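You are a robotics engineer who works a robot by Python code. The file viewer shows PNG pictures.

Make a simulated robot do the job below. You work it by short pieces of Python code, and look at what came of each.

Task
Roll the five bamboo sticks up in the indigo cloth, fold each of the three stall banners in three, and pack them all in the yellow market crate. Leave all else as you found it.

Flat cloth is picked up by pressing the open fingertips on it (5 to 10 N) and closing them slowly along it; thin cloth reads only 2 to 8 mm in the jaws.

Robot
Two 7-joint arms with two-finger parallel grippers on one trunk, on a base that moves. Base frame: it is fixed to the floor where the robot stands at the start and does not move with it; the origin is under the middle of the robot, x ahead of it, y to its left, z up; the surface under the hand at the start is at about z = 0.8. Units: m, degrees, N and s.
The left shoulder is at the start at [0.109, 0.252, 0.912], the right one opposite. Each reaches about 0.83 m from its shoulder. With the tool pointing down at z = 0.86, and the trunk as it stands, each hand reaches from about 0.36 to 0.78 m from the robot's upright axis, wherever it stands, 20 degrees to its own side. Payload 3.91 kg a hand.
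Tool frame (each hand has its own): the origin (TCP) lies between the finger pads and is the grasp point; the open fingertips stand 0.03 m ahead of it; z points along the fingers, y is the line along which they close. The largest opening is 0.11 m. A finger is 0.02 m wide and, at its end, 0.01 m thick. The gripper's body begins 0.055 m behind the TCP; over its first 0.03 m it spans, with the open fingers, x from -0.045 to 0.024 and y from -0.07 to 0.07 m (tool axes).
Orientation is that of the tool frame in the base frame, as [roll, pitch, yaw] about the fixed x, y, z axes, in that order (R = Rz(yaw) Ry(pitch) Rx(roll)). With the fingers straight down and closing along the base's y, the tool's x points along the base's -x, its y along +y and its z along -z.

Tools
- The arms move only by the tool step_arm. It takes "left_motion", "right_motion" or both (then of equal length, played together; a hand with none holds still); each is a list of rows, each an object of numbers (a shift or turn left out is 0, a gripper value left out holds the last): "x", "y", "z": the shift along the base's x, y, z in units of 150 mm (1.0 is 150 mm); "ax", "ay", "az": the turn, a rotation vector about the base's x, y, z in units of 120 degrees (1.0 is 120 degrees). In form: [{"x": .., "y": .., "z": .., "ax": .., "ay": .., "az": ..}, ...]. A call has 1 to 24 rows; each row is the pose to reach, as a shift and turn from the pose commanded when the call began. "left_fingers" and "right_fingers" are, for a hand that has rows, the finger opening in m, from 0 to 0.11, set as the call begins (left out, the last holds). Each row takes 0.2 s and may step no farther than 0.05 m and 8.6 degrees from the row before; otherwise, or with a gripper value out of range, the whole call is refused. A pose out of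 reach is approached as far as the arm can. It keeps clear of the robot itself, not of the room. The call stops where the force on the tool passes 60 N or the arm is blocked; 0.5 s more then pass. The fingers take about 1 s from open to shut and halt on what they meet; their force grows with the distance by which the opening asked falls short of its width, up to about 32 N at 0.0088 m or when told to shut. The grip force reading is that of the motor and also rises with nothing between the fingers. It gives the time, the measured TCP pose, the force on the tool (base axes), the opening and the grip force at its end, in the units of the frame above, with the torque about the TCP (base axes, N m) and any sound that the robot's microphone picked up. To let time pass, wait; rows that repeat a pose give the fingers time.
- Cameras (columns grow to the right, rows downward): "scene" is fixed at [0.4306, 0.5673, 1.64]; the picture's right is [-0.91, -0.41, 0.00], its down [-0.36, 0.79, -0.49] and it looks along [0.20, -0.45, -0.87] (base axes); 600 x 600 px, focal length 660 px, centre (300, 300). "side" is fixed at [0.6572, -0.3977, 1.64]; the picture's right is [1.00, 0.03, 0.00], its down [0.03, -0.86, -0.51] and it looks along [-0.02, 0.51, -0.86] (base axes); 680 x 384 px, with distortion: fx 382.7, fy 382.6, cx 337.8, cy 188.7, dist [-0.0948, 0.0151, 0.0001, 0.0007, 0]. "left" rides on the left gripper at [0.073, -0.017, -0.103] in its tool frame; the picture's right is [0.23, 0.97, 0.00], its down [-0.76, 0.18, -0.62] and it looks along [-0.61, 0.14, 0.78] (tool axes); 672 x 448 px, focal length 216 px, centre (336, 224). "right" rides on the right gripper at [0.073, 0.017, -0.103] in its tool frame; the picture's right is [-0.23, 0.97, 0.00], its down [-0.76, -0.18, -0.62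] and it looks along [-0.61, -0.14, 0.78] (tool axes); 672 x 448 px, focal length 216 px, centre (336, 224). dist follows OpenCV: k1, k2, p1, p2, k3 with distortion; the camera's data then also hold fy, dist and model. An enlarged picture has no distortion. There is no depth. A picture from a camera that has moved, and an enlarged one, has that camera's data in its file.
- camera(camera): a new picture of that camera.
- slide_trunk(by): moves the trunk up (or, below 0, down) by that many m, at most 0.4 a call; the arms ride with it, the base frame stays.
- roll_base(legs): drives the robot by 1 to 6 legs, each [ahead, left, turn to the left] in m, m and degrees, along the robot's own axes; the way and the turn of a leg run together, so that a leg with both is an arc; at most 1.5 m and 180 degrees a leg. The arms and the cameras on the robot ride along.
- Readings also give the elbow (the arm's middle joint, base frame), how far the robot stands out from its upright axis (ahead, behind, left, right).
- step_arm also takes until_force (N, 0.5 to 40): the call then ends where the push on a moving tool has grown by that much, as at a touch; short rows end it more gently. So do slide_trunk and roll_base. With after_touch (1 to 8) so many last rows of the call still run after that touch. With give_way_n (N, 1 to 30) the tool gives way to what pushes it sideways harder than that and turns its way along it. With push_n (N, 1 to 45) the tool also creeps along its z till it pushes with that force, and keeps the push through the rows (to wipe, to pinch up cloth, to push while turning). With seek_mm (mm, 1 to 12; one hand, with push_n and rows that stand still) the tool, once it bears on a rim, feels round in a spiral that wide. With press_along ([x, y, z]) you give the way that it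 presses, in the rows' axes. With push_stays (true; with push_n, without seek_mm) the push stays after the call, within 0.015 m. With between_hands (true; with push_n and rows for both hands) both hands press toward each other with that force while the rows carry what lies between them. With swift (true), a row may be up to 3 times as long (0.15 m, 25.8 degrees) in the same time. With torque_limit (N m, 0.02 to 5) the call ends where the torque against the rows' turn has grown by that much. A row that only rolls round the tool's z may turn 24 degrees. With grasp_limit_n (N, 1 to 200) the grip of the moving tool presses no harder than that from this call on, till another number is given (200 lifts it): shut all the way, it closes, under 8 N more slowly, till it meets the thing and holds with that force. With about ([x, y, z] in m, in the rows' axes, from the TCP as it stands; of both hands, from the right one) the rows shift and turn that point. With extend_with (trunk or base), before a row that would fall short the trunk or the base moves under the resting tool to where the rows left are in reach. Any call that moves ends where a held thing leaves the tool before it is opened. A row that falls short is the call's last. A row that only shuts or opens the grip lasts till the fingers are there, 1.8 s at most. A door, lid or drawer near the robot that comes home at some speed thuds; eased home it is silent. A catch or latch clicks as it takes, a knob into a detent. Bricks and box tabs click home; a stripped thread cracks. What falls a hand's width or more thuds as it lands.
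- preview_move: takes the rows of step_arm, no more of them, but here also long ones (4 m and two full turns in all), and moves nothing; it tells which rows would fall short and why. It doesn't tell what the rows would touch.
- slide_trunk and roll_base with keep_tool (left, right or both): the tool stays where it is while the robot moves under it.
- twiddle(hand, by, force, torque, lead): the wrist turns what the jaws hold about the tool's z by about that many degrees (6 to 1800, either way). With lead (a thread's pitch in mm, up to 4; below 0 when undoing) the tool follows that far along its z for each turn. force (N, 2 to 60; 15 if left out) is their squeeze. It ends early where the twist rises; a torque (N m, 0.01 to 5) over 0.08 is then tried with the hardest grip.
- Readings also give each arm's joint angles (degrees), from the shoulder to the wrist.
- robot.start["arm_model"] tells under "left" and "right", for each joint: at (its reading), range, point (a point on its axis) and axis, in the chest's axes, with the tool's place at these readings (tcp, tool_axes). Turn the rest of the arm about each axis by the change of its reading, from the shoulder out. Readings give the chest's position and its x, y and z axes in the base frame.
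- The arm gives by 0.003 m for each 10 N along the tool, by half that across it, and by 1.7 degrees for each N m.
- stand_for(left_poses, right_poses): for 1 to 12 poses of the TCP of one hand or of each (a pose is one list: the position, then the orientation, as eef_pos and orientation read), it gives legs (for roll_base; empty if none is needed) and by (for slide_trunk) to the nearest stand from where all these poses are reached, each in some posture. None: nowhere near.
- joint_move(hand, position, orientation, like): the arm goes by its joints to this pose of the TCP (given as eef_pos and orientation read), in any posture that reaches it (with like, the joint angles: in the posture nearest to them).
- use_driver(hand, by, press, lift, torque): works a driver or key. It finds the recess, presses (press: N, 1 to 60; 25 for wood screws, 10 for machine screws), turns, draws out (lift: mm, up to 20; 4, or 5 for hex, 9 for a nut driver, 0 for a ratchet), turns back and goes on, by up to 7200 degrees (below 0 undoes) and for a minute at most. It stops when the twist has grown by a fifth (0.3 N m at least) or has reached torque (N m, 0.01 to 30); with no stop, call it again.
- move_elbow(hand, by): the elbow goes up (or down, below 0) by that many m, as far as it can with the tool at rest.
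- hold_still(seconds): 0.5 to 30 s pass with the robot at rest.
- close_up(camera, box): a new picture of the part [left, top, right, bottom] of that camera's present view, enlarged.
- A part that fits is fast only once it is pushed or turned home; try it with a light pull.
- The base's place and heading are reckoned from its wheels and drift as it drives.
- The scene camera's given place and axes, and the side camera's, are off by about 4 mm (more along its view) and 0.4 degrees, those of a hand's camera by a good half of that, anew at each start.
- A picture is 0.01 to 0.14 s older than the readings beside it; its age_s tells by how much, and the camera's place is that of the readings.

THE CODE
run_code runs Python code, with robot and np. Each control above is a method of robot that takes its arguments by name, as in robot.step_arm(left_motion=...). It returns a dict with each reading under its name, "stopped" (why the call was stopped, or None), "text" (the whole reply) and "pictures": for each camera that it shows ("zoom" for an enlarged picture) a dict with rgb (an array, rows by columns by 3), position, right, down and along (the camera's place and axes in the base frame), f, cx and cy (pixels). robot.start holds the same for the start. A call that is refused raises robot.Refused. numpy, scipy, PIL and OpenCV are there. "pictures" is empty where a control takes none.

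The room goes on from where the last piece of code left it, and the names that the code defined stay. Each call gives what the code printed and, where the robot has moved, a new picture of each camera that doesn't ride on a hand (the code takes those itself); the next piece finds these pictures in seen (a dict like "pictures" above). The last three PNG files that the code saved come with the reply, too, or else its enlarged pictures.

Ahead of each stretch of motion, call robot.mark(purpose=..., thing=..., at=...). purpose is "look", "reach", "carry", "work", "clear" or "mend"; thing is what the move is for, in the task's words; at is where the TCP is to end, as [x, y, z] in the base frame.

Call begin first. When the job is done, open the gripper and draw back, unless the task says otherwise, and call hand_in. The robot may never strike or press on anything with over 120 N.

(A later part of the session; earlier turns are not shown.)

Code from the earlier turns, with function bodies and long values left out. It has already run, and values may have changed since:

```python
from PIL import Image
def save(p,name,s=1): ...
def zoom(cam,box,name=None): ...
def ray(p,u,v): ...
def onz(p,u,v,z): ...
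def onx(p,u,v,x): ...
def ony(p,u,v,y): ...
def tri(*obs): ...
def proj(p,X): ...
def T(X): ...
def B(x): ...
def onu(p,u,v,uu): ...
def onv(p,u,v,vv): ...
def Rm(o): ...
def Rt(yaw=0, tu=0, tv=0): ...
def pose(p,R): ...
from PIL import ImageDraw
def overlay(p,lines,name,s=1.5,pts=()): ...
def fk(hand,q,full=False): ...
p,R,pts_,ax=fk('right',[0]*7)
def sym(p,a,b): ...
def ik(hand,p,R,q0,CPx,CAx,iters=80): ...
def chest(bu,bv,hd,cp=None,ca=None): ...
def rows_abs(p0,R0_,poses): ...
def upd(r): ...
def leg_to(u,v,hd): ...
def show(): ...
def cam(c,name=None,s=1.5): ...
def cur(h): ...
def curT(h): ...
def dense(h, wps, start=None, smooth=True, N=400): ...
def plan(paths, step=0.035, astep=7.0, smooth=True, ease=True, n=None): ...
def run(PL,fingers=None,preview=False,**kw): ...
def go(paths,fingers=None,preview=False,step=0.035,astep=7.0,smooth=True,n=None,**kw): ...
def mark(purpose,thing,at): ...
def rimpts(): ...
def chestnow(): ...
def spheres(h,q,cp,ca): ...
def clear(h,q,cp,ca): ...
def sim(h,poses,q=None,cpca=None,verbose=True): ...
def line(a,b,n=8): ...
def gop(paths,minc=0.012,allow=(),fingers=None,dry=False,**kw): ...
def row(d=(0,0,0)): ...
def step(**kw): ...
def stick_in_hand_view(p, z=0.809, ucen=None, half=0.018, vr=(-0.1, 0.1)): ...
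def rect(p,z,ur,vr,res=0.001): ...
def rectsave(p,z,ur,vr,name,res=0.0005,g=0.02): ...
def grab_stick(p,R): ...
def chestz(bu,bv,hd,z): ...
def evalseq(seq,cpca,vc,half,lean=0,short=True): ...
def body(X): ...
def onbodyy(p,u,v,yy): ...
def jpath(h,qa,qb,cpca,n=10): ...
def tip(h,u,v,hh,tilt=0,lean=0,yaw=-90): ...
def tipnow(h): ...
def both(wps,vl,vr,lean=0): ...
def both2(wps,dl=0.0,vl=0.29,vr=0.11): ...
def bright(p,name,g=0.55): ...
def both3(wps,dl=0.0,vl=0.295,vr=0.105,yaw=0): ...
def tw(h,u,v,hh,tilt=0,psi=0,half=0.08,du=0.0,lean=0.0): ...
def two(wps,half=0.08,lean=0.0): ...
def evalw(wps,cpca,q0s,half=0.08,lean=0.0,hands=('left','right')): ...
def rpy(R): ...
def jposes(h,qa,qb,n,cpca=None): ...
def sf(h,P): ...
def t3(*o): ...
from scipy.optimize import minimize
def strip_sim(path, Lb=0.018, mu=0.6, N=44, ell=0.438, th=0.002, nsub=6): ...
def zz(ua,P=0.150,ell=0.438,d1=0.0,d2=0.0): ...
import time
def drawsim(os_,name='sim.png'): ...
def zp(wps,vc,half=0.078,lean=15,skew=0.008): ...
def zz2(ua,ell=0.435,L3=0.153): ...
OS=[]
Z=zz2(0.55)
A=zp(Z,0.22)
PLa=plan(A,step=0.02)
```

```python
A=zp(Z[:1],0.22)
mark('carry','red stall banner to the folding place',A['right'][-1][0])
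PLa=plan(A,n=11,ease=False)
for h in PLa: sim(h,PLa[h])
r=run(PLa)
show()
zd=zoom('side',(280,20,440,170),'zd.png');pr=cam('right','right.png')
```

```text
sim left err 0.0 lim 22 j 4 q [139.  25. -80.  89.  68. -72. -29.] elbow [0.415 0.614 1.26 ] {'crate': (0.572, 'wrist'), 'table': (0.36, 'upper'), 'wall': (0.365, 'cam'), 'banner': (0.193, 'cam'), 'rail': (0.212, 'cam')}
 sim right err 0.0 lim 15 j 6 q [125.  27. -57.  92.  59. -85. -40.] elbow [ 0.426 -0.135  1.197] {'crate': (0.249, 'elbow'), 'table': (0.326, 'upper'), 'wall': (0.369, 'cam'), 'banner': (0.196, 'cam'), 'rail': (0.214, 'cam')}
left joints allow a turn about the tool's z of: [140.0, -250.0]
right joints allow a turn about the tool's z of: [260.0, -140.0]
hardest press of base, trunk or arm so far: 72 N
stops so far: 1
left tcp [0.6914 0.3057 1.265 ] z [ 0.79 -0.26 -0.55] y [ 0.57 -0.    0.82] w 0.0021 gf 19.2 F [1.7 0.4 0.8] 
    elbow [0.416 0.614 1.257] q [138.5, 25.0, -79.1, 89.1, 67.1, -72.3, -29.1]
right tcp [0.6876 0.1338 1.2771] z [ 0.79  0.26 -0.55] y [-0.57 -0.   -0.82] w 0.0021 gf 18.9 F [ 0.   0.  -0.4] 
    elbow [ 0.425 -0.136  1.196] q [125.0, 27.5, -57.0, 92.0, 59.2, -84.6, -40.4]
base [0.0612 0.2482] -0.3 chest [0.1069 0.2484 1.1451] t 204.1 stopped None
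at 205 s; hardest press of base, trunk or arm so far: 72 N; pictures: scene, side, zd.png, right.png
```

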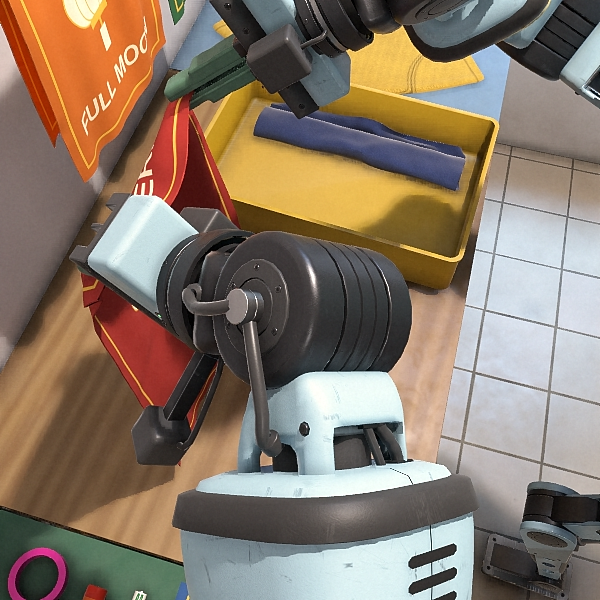

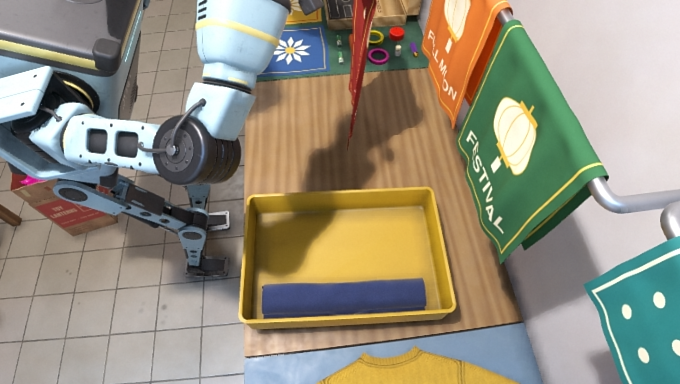

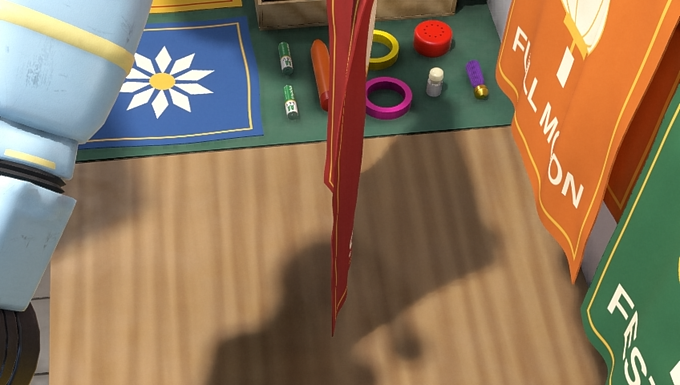

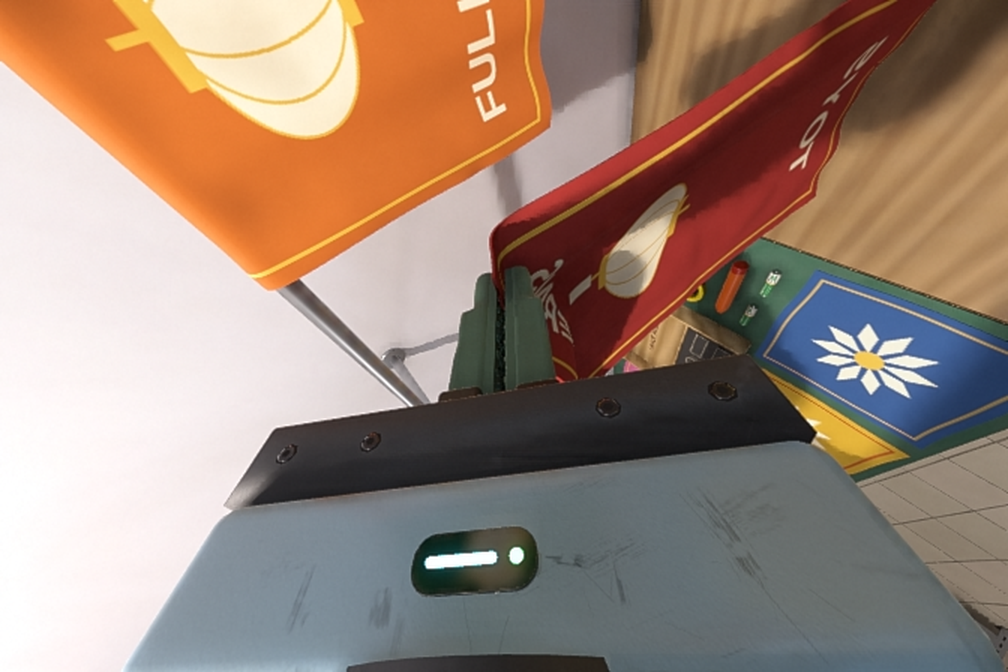

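```python
time.sleep(1.0)
zd=zoom('side',(310,70,410,170),'zd.png');pr=cam('right');zr=zoom('right',(480,0,672,160),'zr.png');zl=zoom('left',(0,0,240,200),'zl.png')
```

```text
at 207 s; hardest press of base, trunk or arm so far: 72 N; pictures: zd.png, zr.png, zl.png
```

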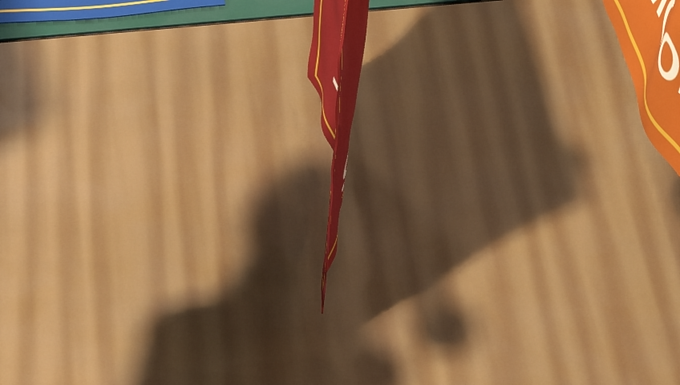

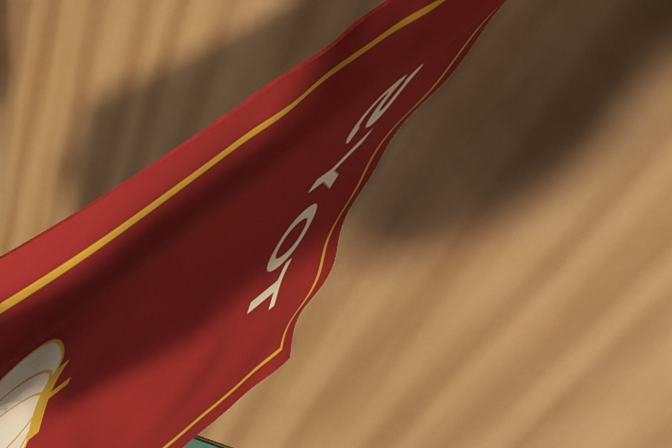

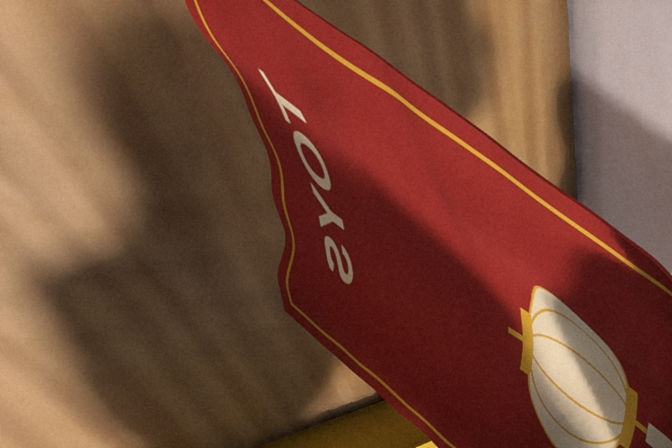

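```python
RB=t3((zd,323,314),(zl,284,309));LB=t3((zd,308,73),(zr,290,359));print(RB,LB)
if abs(RB[0][2]-0.819)<0.012:
    Z=zz2(0.55,ell=0.433)
    A=zp(Z[1:8],0.22)
    mark('work','red stall banner, first fold',A['right'][-1][0])
    r=gop(A,step=0.017)
    show()
    zd=zoom('side',(260,50,420,180),'zd.png');pr=cam('right','right.png');pl=cam('left','left.png')
```

```text
(array([0.7027, 0.103 , 0.824 ]), [0.0047, 0.0047]) (array([0.7237, 0.3415, 0.8143]), [0.005, 0.005])
 sim left err 0.0002 lim 10 j 4 q [125.  33. -88. 115.  59. -73.  -8.] elbow [0.419 0.655 1.177] {'crate': (0.446, 'wrist'), 'table': (0.288, 'cam'), 'wall': (0.372, 'cam'), 'banner': (0.199, 'cam'), 'rail': (0.22, 'cam')}
 sim right err 0.0001 lim 6 j 4 q [105.  38. -63. 119.  56. -85. -22.] elbow [ 0.399 -0.189  1.095] {'crate': (0.147, 'elbow'), 'table': (0.225, 'elbow'), 'wall': (0.376, 'cam'), 'banner': (0.203, 'cam'), 'rail': (0.222, 'cam')}
preview 22 every row is in reach
left joints allow a turn about the tool's z of: [190.0, -240.0]
right joints allow a turn about the tool's z of: [230.0, -160.0]
hardest press of base, trunk or arm so far: 72 N
stops so far: 1
left tcp [0.6106 0.3059 1.0605] z [ 0.65 -0.26 -0.72] y [0.74 0.   0.67] w 0.0021 gf 19.6 F [1.4 0.3 0.9] 
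    elbow [0.419 0.656 1.176] q [124.2, 33.0, -87.8, 115.1, 58.6, -72.3, -7.9]
right tcp [0.6063 0.1342 1.0731] z [ 0.65  0.26 -0.72] y [-0.74  0.   -0.67] w 0.0021 gf 19.4 F [-0.  -0.3 -0.2] 
    elbow [ 0.399 -0.19   1.098] q [106.0, 38.5, -63.9, 119.1, 56.0, -84.4, -21.9]
base [0.0612 0.2482] -0.3 chest [0.107  0.2483 1.1459] t 212.0 stopped None
at 213 s; hardest press of base, trunk or arm so far: 72 N; pictures: scene, side, zd.png, right.png, left.png
```

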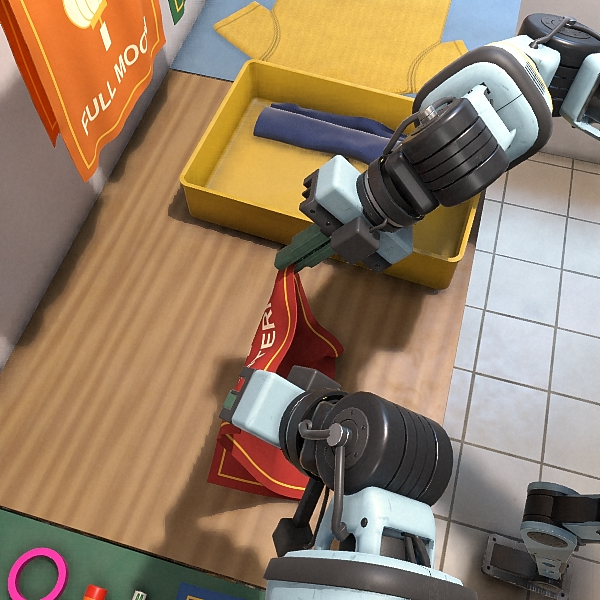

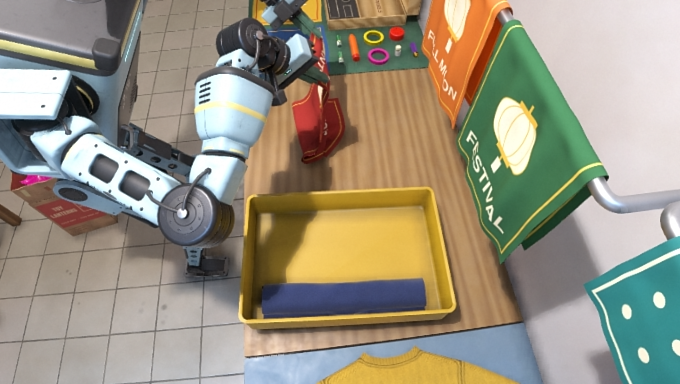

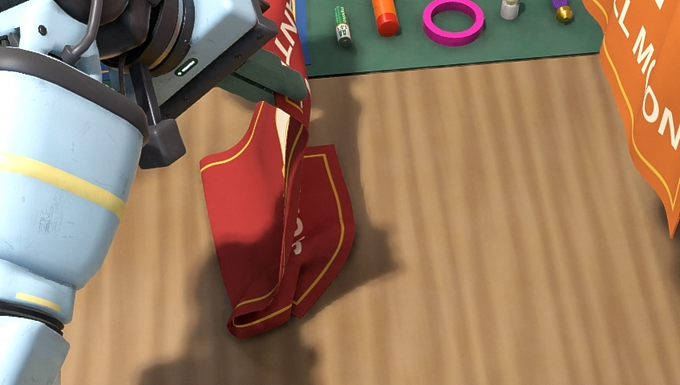

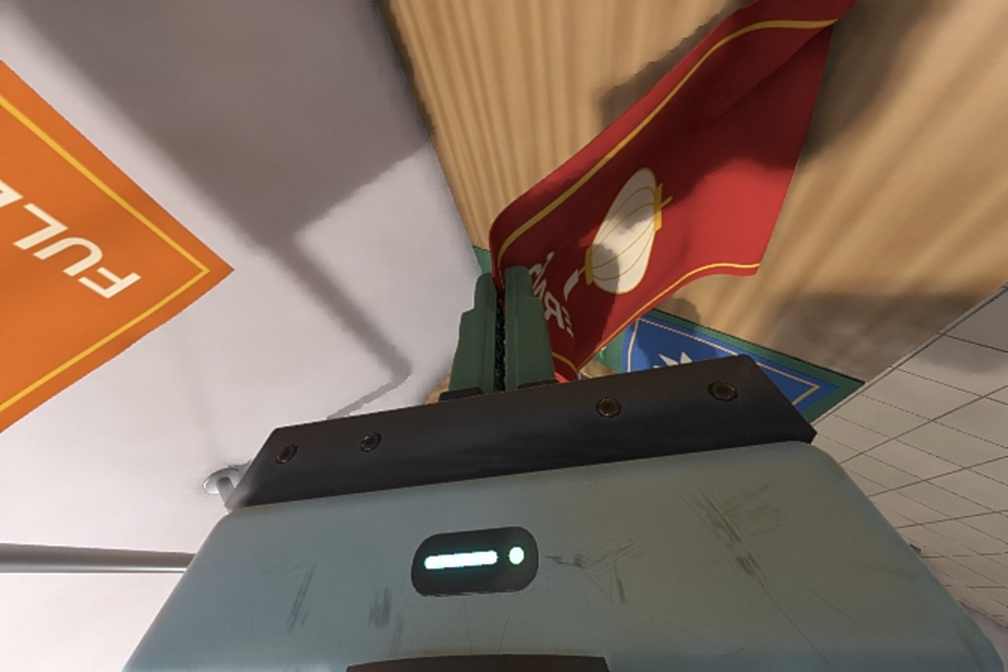

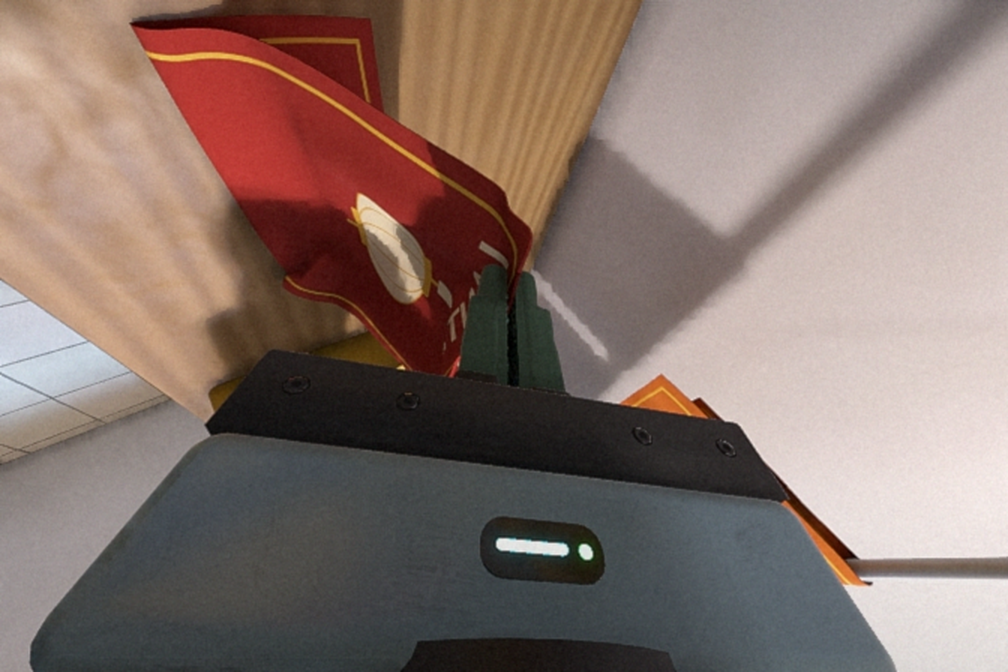

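```python
zd=zoom('side',(285,85,365,170),'zd.png')
rectsave(zd,0.803,(0.48,0.76),(0.04,0.40),'r1.png',res=0.0005)
zs=zoom('scene',(190,280,400,520));rectsave(zs,0.803,(0.48,0.76),(0.04,0.40),'r2.png',res=0.0005)
```

```text
at 213 s; hardest press of base, trunk or arm so far: 72 N; pictures: zd.png, r1.png, r2.png
```

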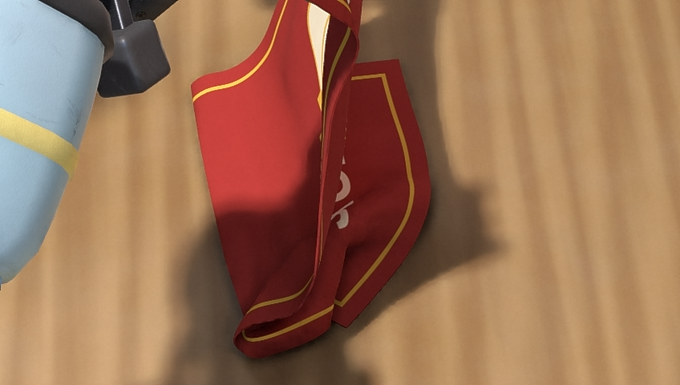

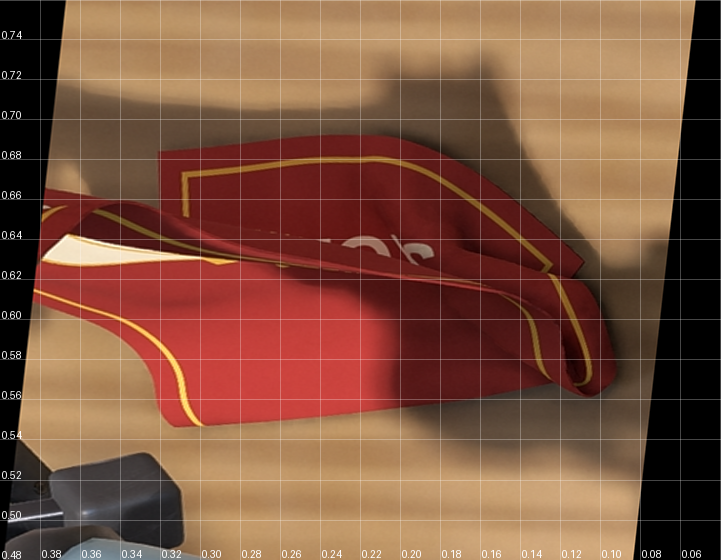

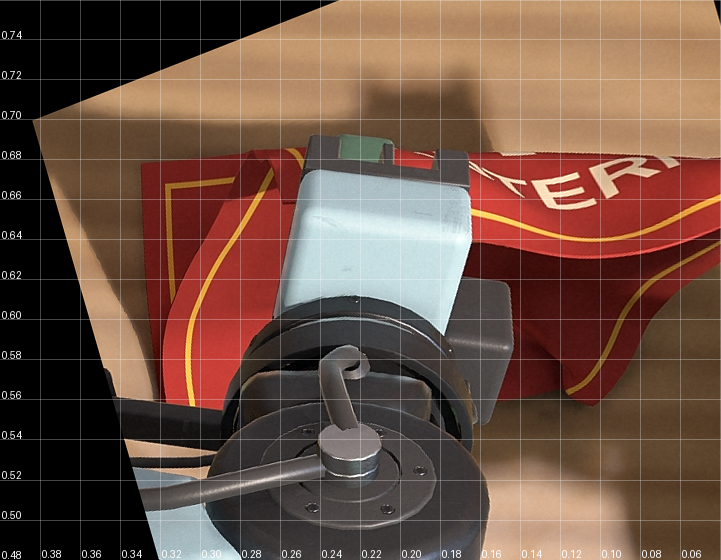

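```python
A=zp([(0.595,0.30,44),(0.595,0.36,46),(0.615,0.408,48)],0.22)
mark('mend','red stall banner, pleat in the lower layer',A['right'][-1][0])
r=gop(A,step=0.02)
show()
zd=zoom('side',(285,70,385,170),'zd.png');pr=cam('right','right.png');pl=cam('left','left.png')
```

```text
sim left err 0.0001 lim 24 j 4 q [139.  31. -78. 109.  72. -81. -15.] elbow [0.403 0.644 1.256] {'crate': (0.451, 'wrist'), 'table': (0.296, 'cam'), 'wall': (0.445, 'cam'), 'banner': (0.273, 'cam'), 'rail': (0.306, 'cam')}
 sim right err 0.0001 lim 20 j 6 q [123.  33. -56. 112.  67. -95. -26.] elbow [ 0.412 -0.167  1.185] {'crate': (0.155, 'elbow'), 'table': (0.233, 'elbow'), 'wall': (0.45, 'cam'), 'banner': (0.277, 'cam'), 'rail': (0.308, 'cam')}
preview 10 every row is in reach
left joints allow a turn about the tool's z of: [160.0, -210.0]
right joints allow a turn about the tool's z of: [210.0, -150.0]
hardest press of base, trunk or arm so far: 72 N
stops so far: 1
left tcp [0.5972 0.3059 1.2235] z [ 0.71 -0.26 -0.65] y [0.67 0.   0.74] w 0.0021 gf 19.5 F [1.4 0.2 0.7] 
    elbow [0.402 0.644 1.258] q [139.3, 30.7, -78.7, 108.7, 72.9, -80.4, -15.0]
right tcp [0.5925 0.1349 1.2356] z [ 0.72  0.26 -0.65] y [-0.67  0.   -0.74] w 0.0021 gf 20.3 F [-0.5 -0.1 -0.4] 
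    elbow [ 0.413 -0.165  1.184] q [122.5, 33.0, -55.1, 111.7, 66.7, -95.4, -25.8]
base [0.0612 0.2482] -0.3 chest [0.1069 0.2485 1.1461] t 215.0 stopped None
at 216 s; hardest press of base, trunk or arm so far: 72 N; pictures: scene, side, zd.png, right.png, left.png
```

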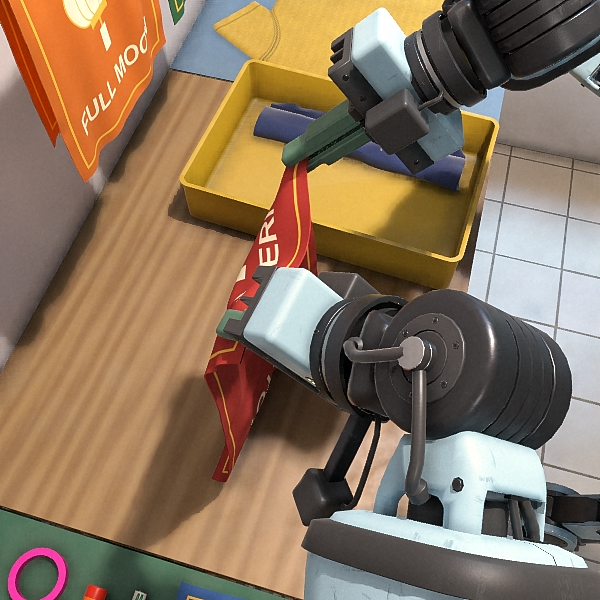

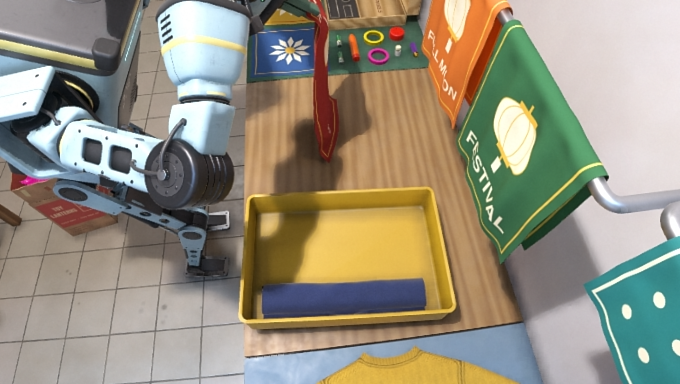

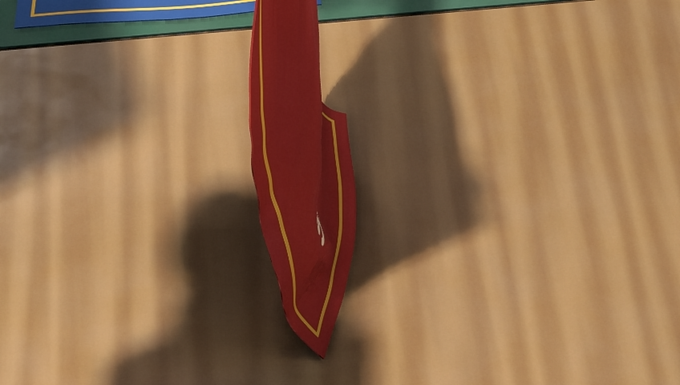

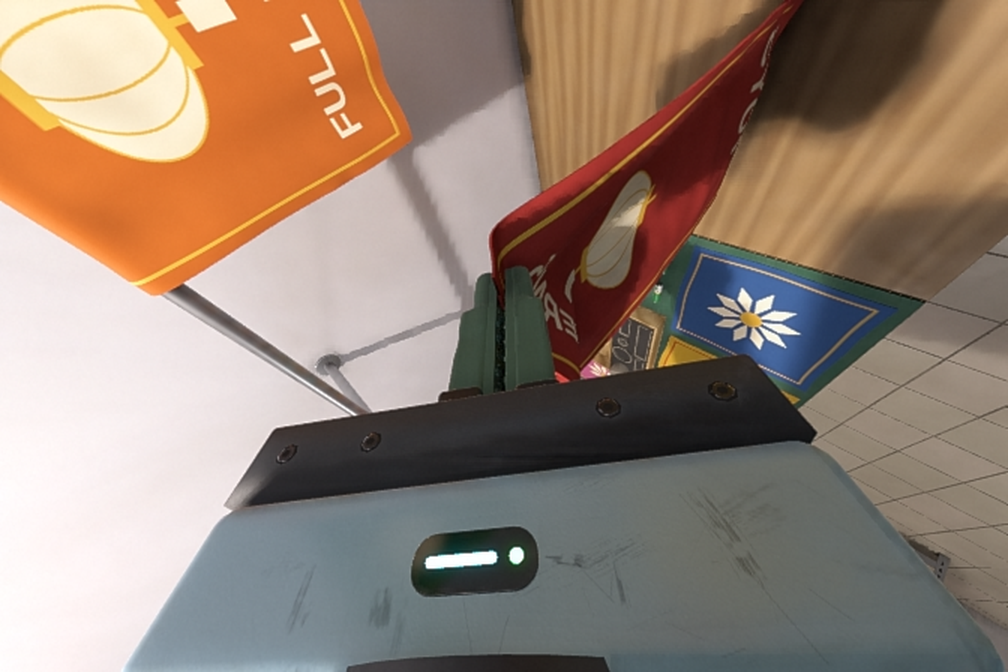

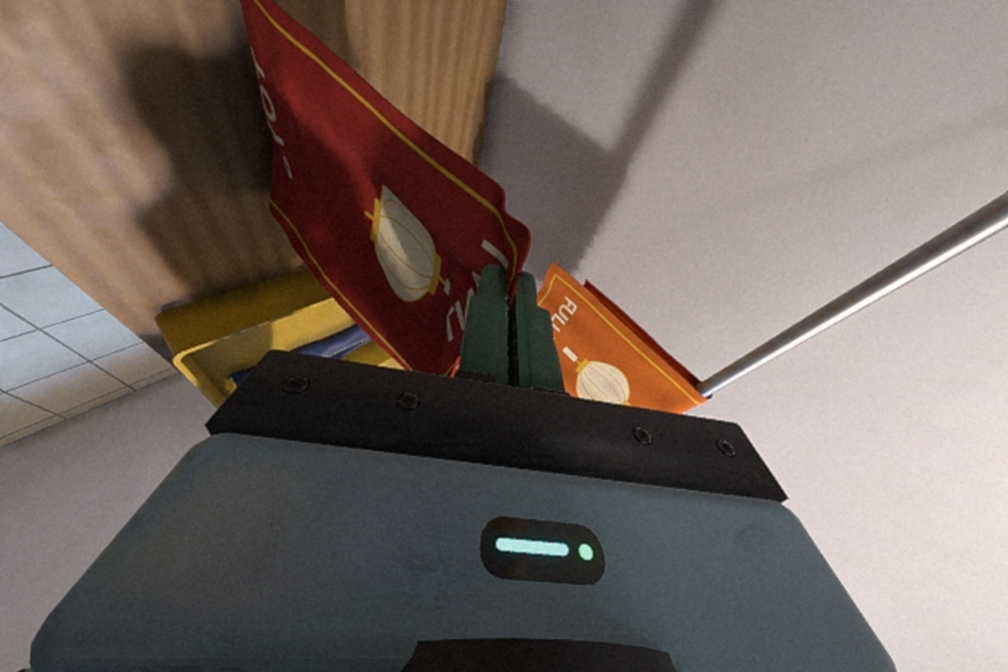

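```python
rectsave(zd,0.802,(0.54,0.74),(0.06,0.38),'r1.png',res=0.0005)
for tl,ln in[(30,15),(40,15),(20,15)]:
    A=zp([(0.575,0.395,46),(0.52,0.355,40),(0.455,0.295,tl),(0.49,0.276,tl)],0.22,lean=ln)
    PLa=plan(A,step=0.02)
    for h in PLa: sim(h,PLa[h])
```

```text
sim left err 0.0 lim 9 j 4 q [132.  34. -81. 131.  80. -84.   5.] elbow [0.407 0.661 1.219] {'crate': (0.484, 'wrist'), 'table': (0.337, 'cam'), 'wall': (0.466, 'cam'), 'banner': (0.293, 'cam'), 'rail': (0.317, 'cam')}
 sim right err 0.0 lim 6 j 4 q [ 111.   38.  -55.  135.   78. -101.   -5.] elbow [ 0.401 -0.19   1.128] {'crate': (0.181, 'elbow'), 'table': (0.258, 'elbow'), 'wall': (0.471, 'cam'), 'banner': (0.298, 'cam'), 'rail': (0.319, 'cam')}
 sim left err 0.0 lim 3 j 4 q [133.  34. -84. 137.  68. -85.  11.] elbow [0.407 0.659 1.222] {'crate': (0.473, 'wrist'), 'table': (0.323, 'cam'), 'wall': (0.467, 'cam'), 'banner': (0.294, 'cam'), 'rail': (0.318, 'cam')}
 sim right err 0.0121 lim 1 j 4 q [ 111.   39.  -58.  141.   68. -100.   -3.] elbow [ 0.397 -0.196  1.126] {'crate': (0.179, 'elbow'), 'table': (0.256, 'elbow'), 'wall': (0.471, 'cam'), 'banner': (0.298, 'cam'), 'rail': (0.32, 'cam')}
 sim left err 0.0 lim 16 j 4 q [131.  33. -79. 124.  90. -84.  -0.] elbow [0.41  0.658 1.214] {'crate': (0.494, 'wrist'), 'table': (0.34, 'upper'), 'wall': (0.466, 'cam'), 'banner': (0.293, 'cam'), 'rail': (0.317, 'cam')}
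 sim right err 0.0 lim 10 j 6 q [ 111.   36.  -54.  127.   87. -103.   -6.] elbow [ 0.406 -0.182  1.129] {'crate': (0.181, 'elbow'), 'table': (0.259, 'elbow'), 'wall': (0.471, 'cam'), 'banner': (0.298, 'cam'), 'rail': (0.319, 'cam')}
at 216 s; hardest press of base, trunk or arm so far: 72 N; pictures: r1.png
```

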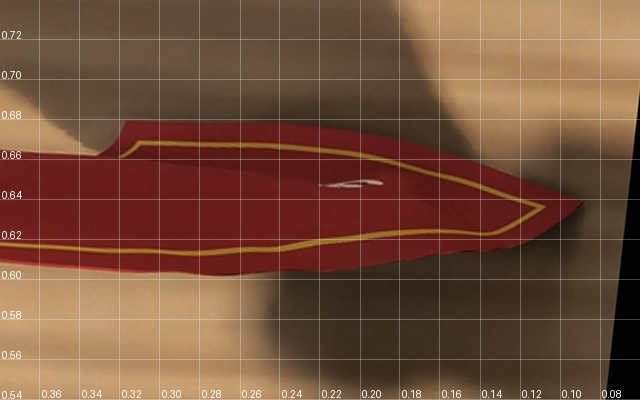

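```python
ua=0.482
A=zp([(0.555,0.402,42),(0.515,0.368,34),(0.447,0.296,22),(0.468,0.275,23),(ua+0.035,0.269,27),(ua+0.07,0.245,32)],0.22)
mark('work','red stall banner, first fold',A['right'][-1][0])
r=gop(A,step=0.017)
show()
zd=zoom('side',(255,80,365,180),'zd.png');rectsave(zd,0.803,(0.42,0.70),(0.04,0.40),'r1.png',res=0.0005);pl=cam('left','left.png')
```

```text
sim left err 0.0001 lim 13 j 4 q [127.  34. -85. 123.  71. -78.  -2.] elbow [0.413 0.661 1.192] {'crate': (0.46, 'wrist'), 'table': (0.304, 'cam'), 'wall': (0.465, 'cam'), 'banner': (0.292, 'cam'), 'rail': (0.315, 'cam')}
 sim right err 0.0001 lim 9 j 6 q [106.  39. -59. 127.  68. -95. -15.] elbow [ 0.398 -0.192  1.102] {'crate': (0.155, 'elbow'), 'table': (0.232, 'elbow'), 'wall': (0.47, 'cam'), 'banner': (0.297, 'cam'), 'rail': (0.318, 'cam')}
preview 20 every row is in reach
left joints allow a turn about the tool's z of: [170.0, -190.0]
right joints allow a turn about the tool's z of: [190.0, -160.0]
hardest press of base, trunk or arm so far: 72 N
stops so far: 1
left tcp [0.5407 0.3061 1.0644] z [ 0.51 -0.26 -0.82] y [ 0.85 -0.01  0.53] w 0.0021 gf 19.6 F [0.7 0.2 1. ] 
    elbow [0.414 0.662 1.191] q [127.0, 34.1, -85.1, 122.9, 71.5, -78.3, -2.9]
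right tcp [0.5378 0.134  1.0763] z [ 0.51  0.25 -0.82] y [-0.85 -0.   -0.53] w 0.0021 gf 19.4 F [-0.1 -0.2 -0.2] 
    elbow [ 0.392 -0.203  1.135] q [114.3, 41.3, -68.0, 126.4, 71.3, -88.4, -12.4]
base [0.0612 0.2482] -0.3 chest [0.1071 0.2485 1.1451] t 220.0 stopped None
at 220 s; hardest press of base, trunk or arm so far: 72 N; pictures: scene, side, zd.png, r1.png, left.png
```

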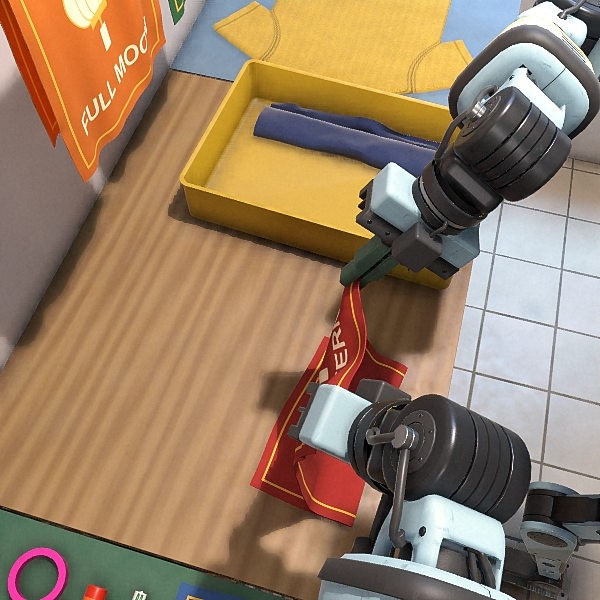

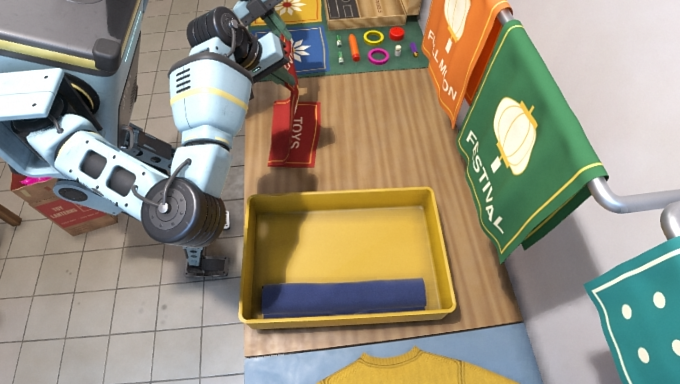

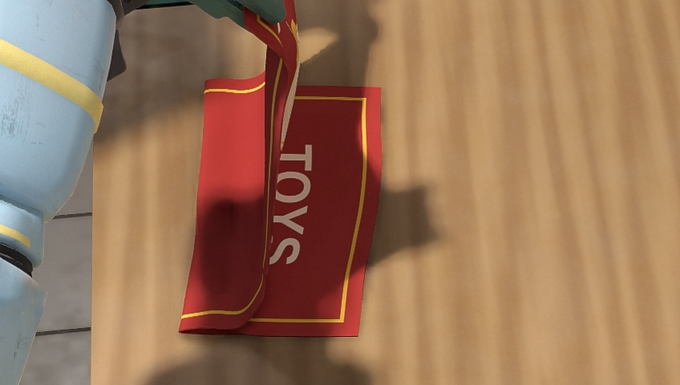

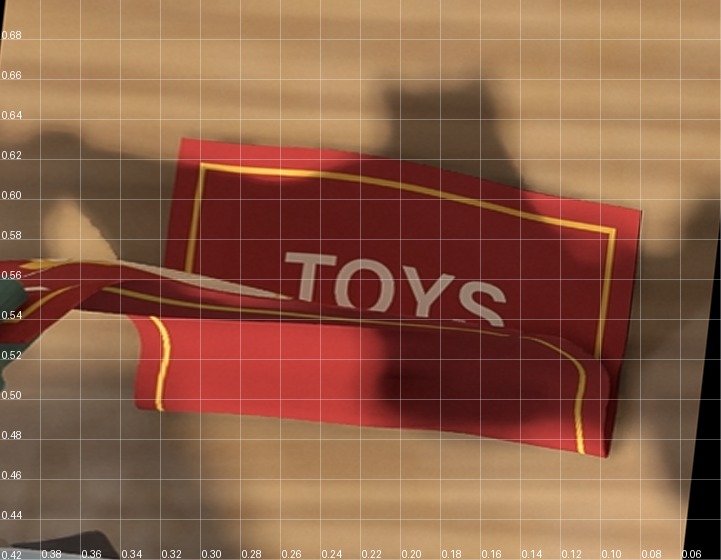

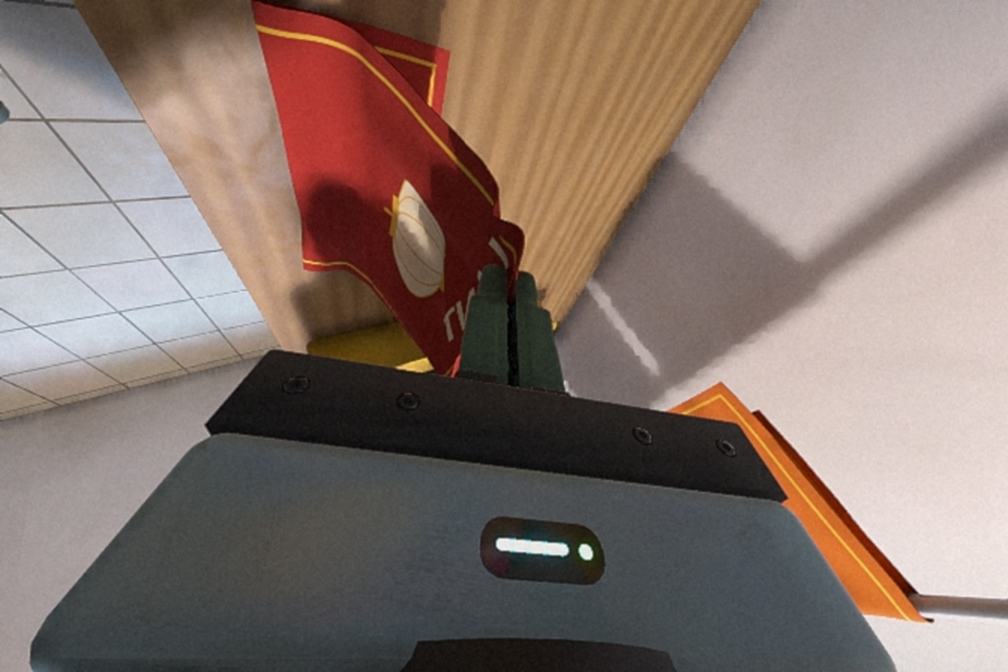

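```python
def zq(wps,o,psi,half=0.078,lean=15,skew=0.008):
    # wps: (x along the banner's axis from o, h, tilt[, share of skew along x])
    out={'left':[],'right':[]};c,s_=np.cos(np.radians(psi)),np.sin(np.radians(psi))
    for w in wps:
        x,h,t=w[:3];f=w[3] if len(w)>3 else 0.0
        for hd,sg in(('left',1),('right',-1)):
            out[hd].append(tw(hd,o[0]+c*x,o[1]+s_*x,h-sg*skew*(1-f)/2,t,psi,half=half,du=sg*skew*f/2,lean=lean))
    return out
O=(0.604,0.196);PSI=-8
A=zq([(-0.105,0.265,26),(-0.162,0.284,20),(-0.150,0.275,20),(-0.118,0.271,24),(-0.085,0.24,28),(-0.04,0.195,32)],O,PSI)
mark('work','red stall banner, first fold',A['right'][-1][0])
r=gop(A,step=0.017)
show()
zd=zoom('side',(255,80,365,180),'zd.png');rectsave(zd,0.803,(0.42,0.70),(0.04,0.40),'r1.png',res=0.0005);pl=cam('left','left.png')
```

```text
sim left err 0.0001 lim 16 j 4 q [121.  33. -88. 118.  67. -70. -12.] elbow [0.421 0.654 1.157] {'crate': (0.426, 'wrist'), 'table': (0.254, 'cam'), 'wall': (0.458, 'cam'), 'banner': (0.287, 'cam'), 'rail': (0.349, 'wrist')}
 sim right err 0.0001 lim 7 j 4 q [109.  43. -72. 130.  62. -88.  -4.] elbow [ 0.384 -0.213  1.111] {'crate': (0.165, 'elbow'), 'table': (0.241, 'elbow'), 'wall': (0.51, 'cam'), 'banner': (0.337, 'cam'), 'rail': (0.367, 'wrist')}
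preview 18 every row is in reach
left joints allow a turn about the tool's z of: [170.0, -220.0]
right joints allow a turn about the tool's z of: [190.0, -180.0]
hardest press of base, trunk or arm so far: 72 N
stops so far: 1
left tcp [0.5651 0.2881 1.0154] z [ 0.47 -0.32 -0.82] y [ 0.84 -0.12  0.53] w 0.0021 gf 18.9 F [ 0.7 -0.2  1. ] 
    elbow [0.421 0.652 1.159] q [120.4, 32.5, -88.2, 117.6, 66.6, -70.7, -12.6]
right tcp [0.5373 0.1184 1.0275] z [ 0.54  0.19 -0.82] y [-0.84  0.12 -0.53] w 0.0021 gf 19.8 F [-0.  -0.2 -0.2] 
    elbow [ 0.384 -0.213  1.11 ] q [108.3, 43.4, -71.7, 130.1, 61.6, -88.4, -3.9]
base [0.0612 0.2482] -0.3 chest [0.1066 0.2485 1.147 ] t 224.5 stopped None
at 225 s; hardest press of base, trunk or arm so far: 72 N; pictures: scene, side, zd.png, r1.png, left.png
```

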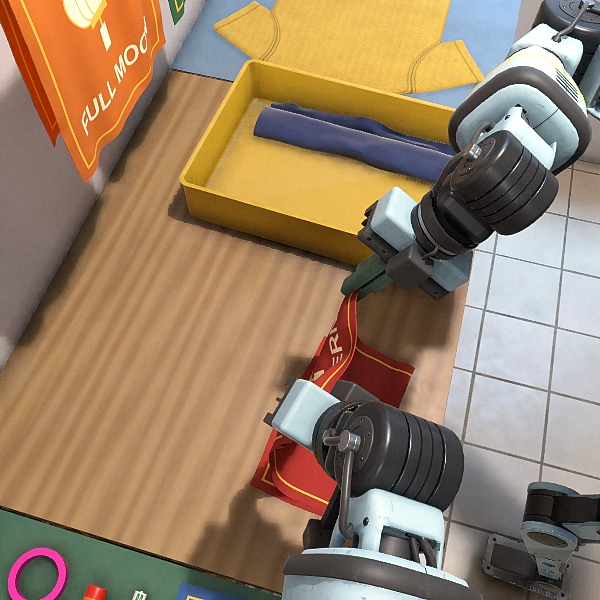

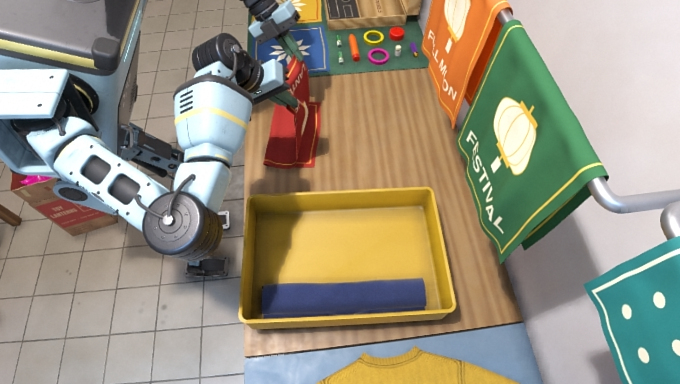

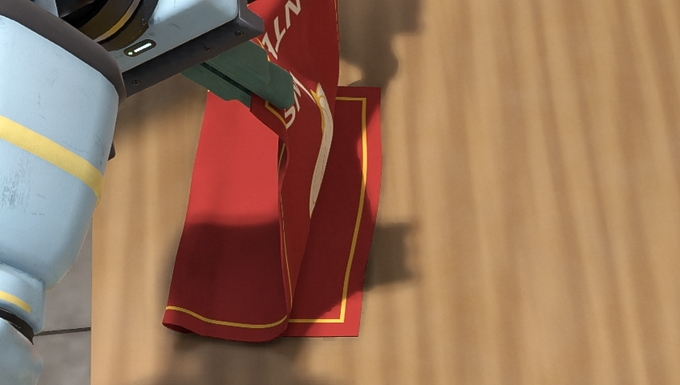

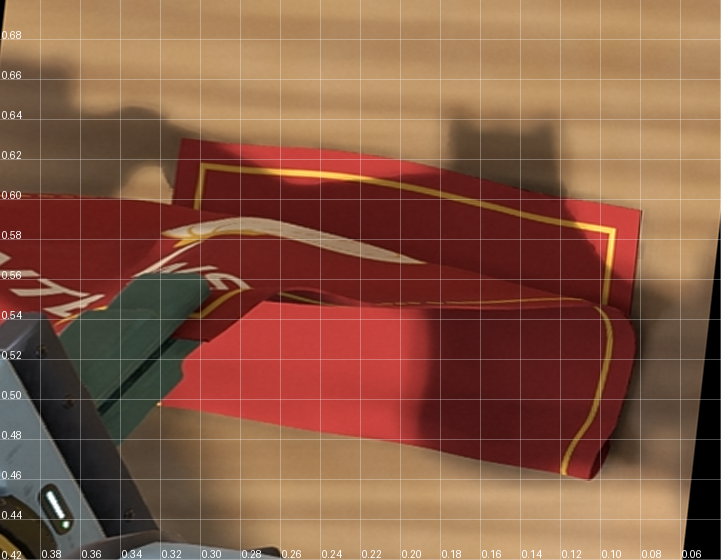

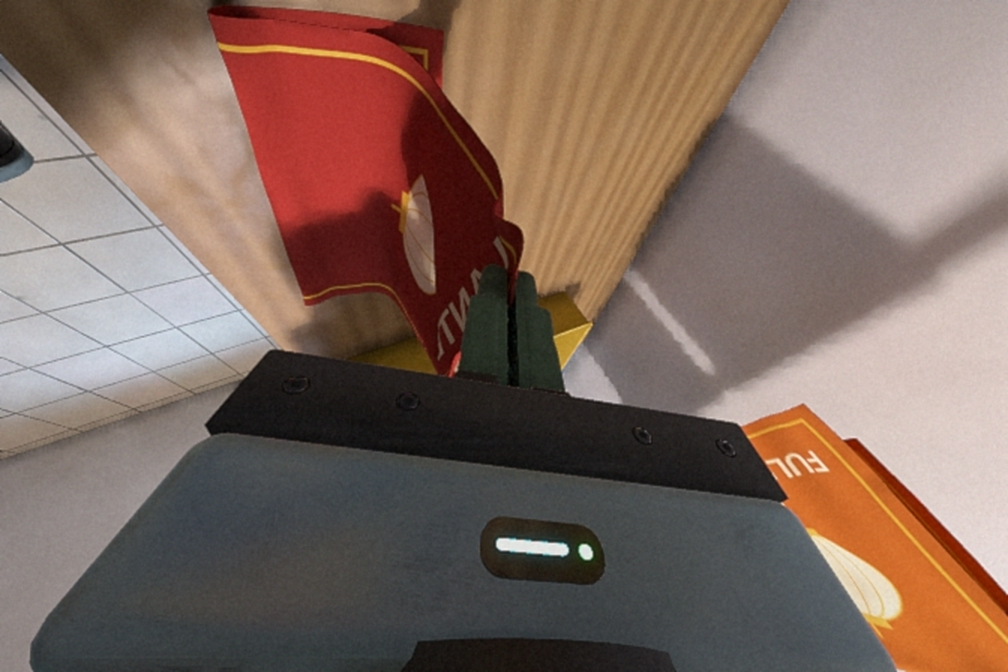

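```python
A=zq([(0.018,0.146,30),(0.034,0.126,28),(0.018,0.117,28),(-0.015,0.113,30),(-0.052,0.083,33,0.4),(-0.111,0.022,38,0.9)],O,PSI)
mark('work','red stall banner, second fold',A['right'][-1][0])
r=gop(A,step=0.016)
show()
zd=zoom('side',(255,80,365,180),'zd.png');rectsave(zd,0.806,(0.42,0.70),(0.04,0.40),'r1.png',res=0.0005);pl=cam('left','left.png')
```

```text
sim left err 0.0002 lim 16 j 4 q [  99.   35. -102.  128.   25.  -68.    4.] elbow [0.399 0.667 1.042] {'crate': (0.354, 'wrist'), 'table': (0.076, 'cam'), 'wall': (0.379, 'cam'), 'banner': (0.21, 'wrist'), 'rail': (0.308, 'wrist')}
 sim right err 0.0002 lim 5 j 4 q [ 84.  44. -91. 139.  17. -85.   9.] elbow [ 0.343 -0.212  0.997] {'crate': (0.063, 'cam'), 'table': (0.082, 'cam'), 'wall': (0.425, 'wrist'), 'banner': (0.252, 'wrist'), 'rail': (0.335, 'wrist')}
preview 20 every row is in reach
left joints allow a turn about the tool's z of: [230.0, -250.0]
right joints allow a turn about the tool's z of: [240.0, -230.0]
hardest press of base, trunk or arm so far: 72 N
stops so far: 1
left tcp [0.4956 0.2983 0.8439] z [ 0.56 -0.34 -0.76] y [ 0.78 -0.1   0.62] w 0.0021 gf 18.9 F [1.4 0.5 0.8] 
    elbow [0.398 0.667 1.043] q [98.7, 35.1, -102.1, 128.3, 24.5, -68.0, 4.6]
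right tcp [0.4608 0.1301 0.8488] z [ 0.63  0.17 -0.76] y [-0.78  0.11 -0.62] w 0.0021 gf 18.9 F [-0.  -0.2 -0.1] 
    elbow [ 0.345 -0.212  0.998] q [84.5, 43.4, -91.6, 139.2, 16.7, -85.2, 9.4]
base [0.0612 0.2482] -0.3 chest [0.1068 0.2484 1.1468] t 229.4 stopped None
at 229 s; hardest press of base, trunk or arm so far: 72 N; pictures: scene, side, zd.png, r1.png, left.png
```

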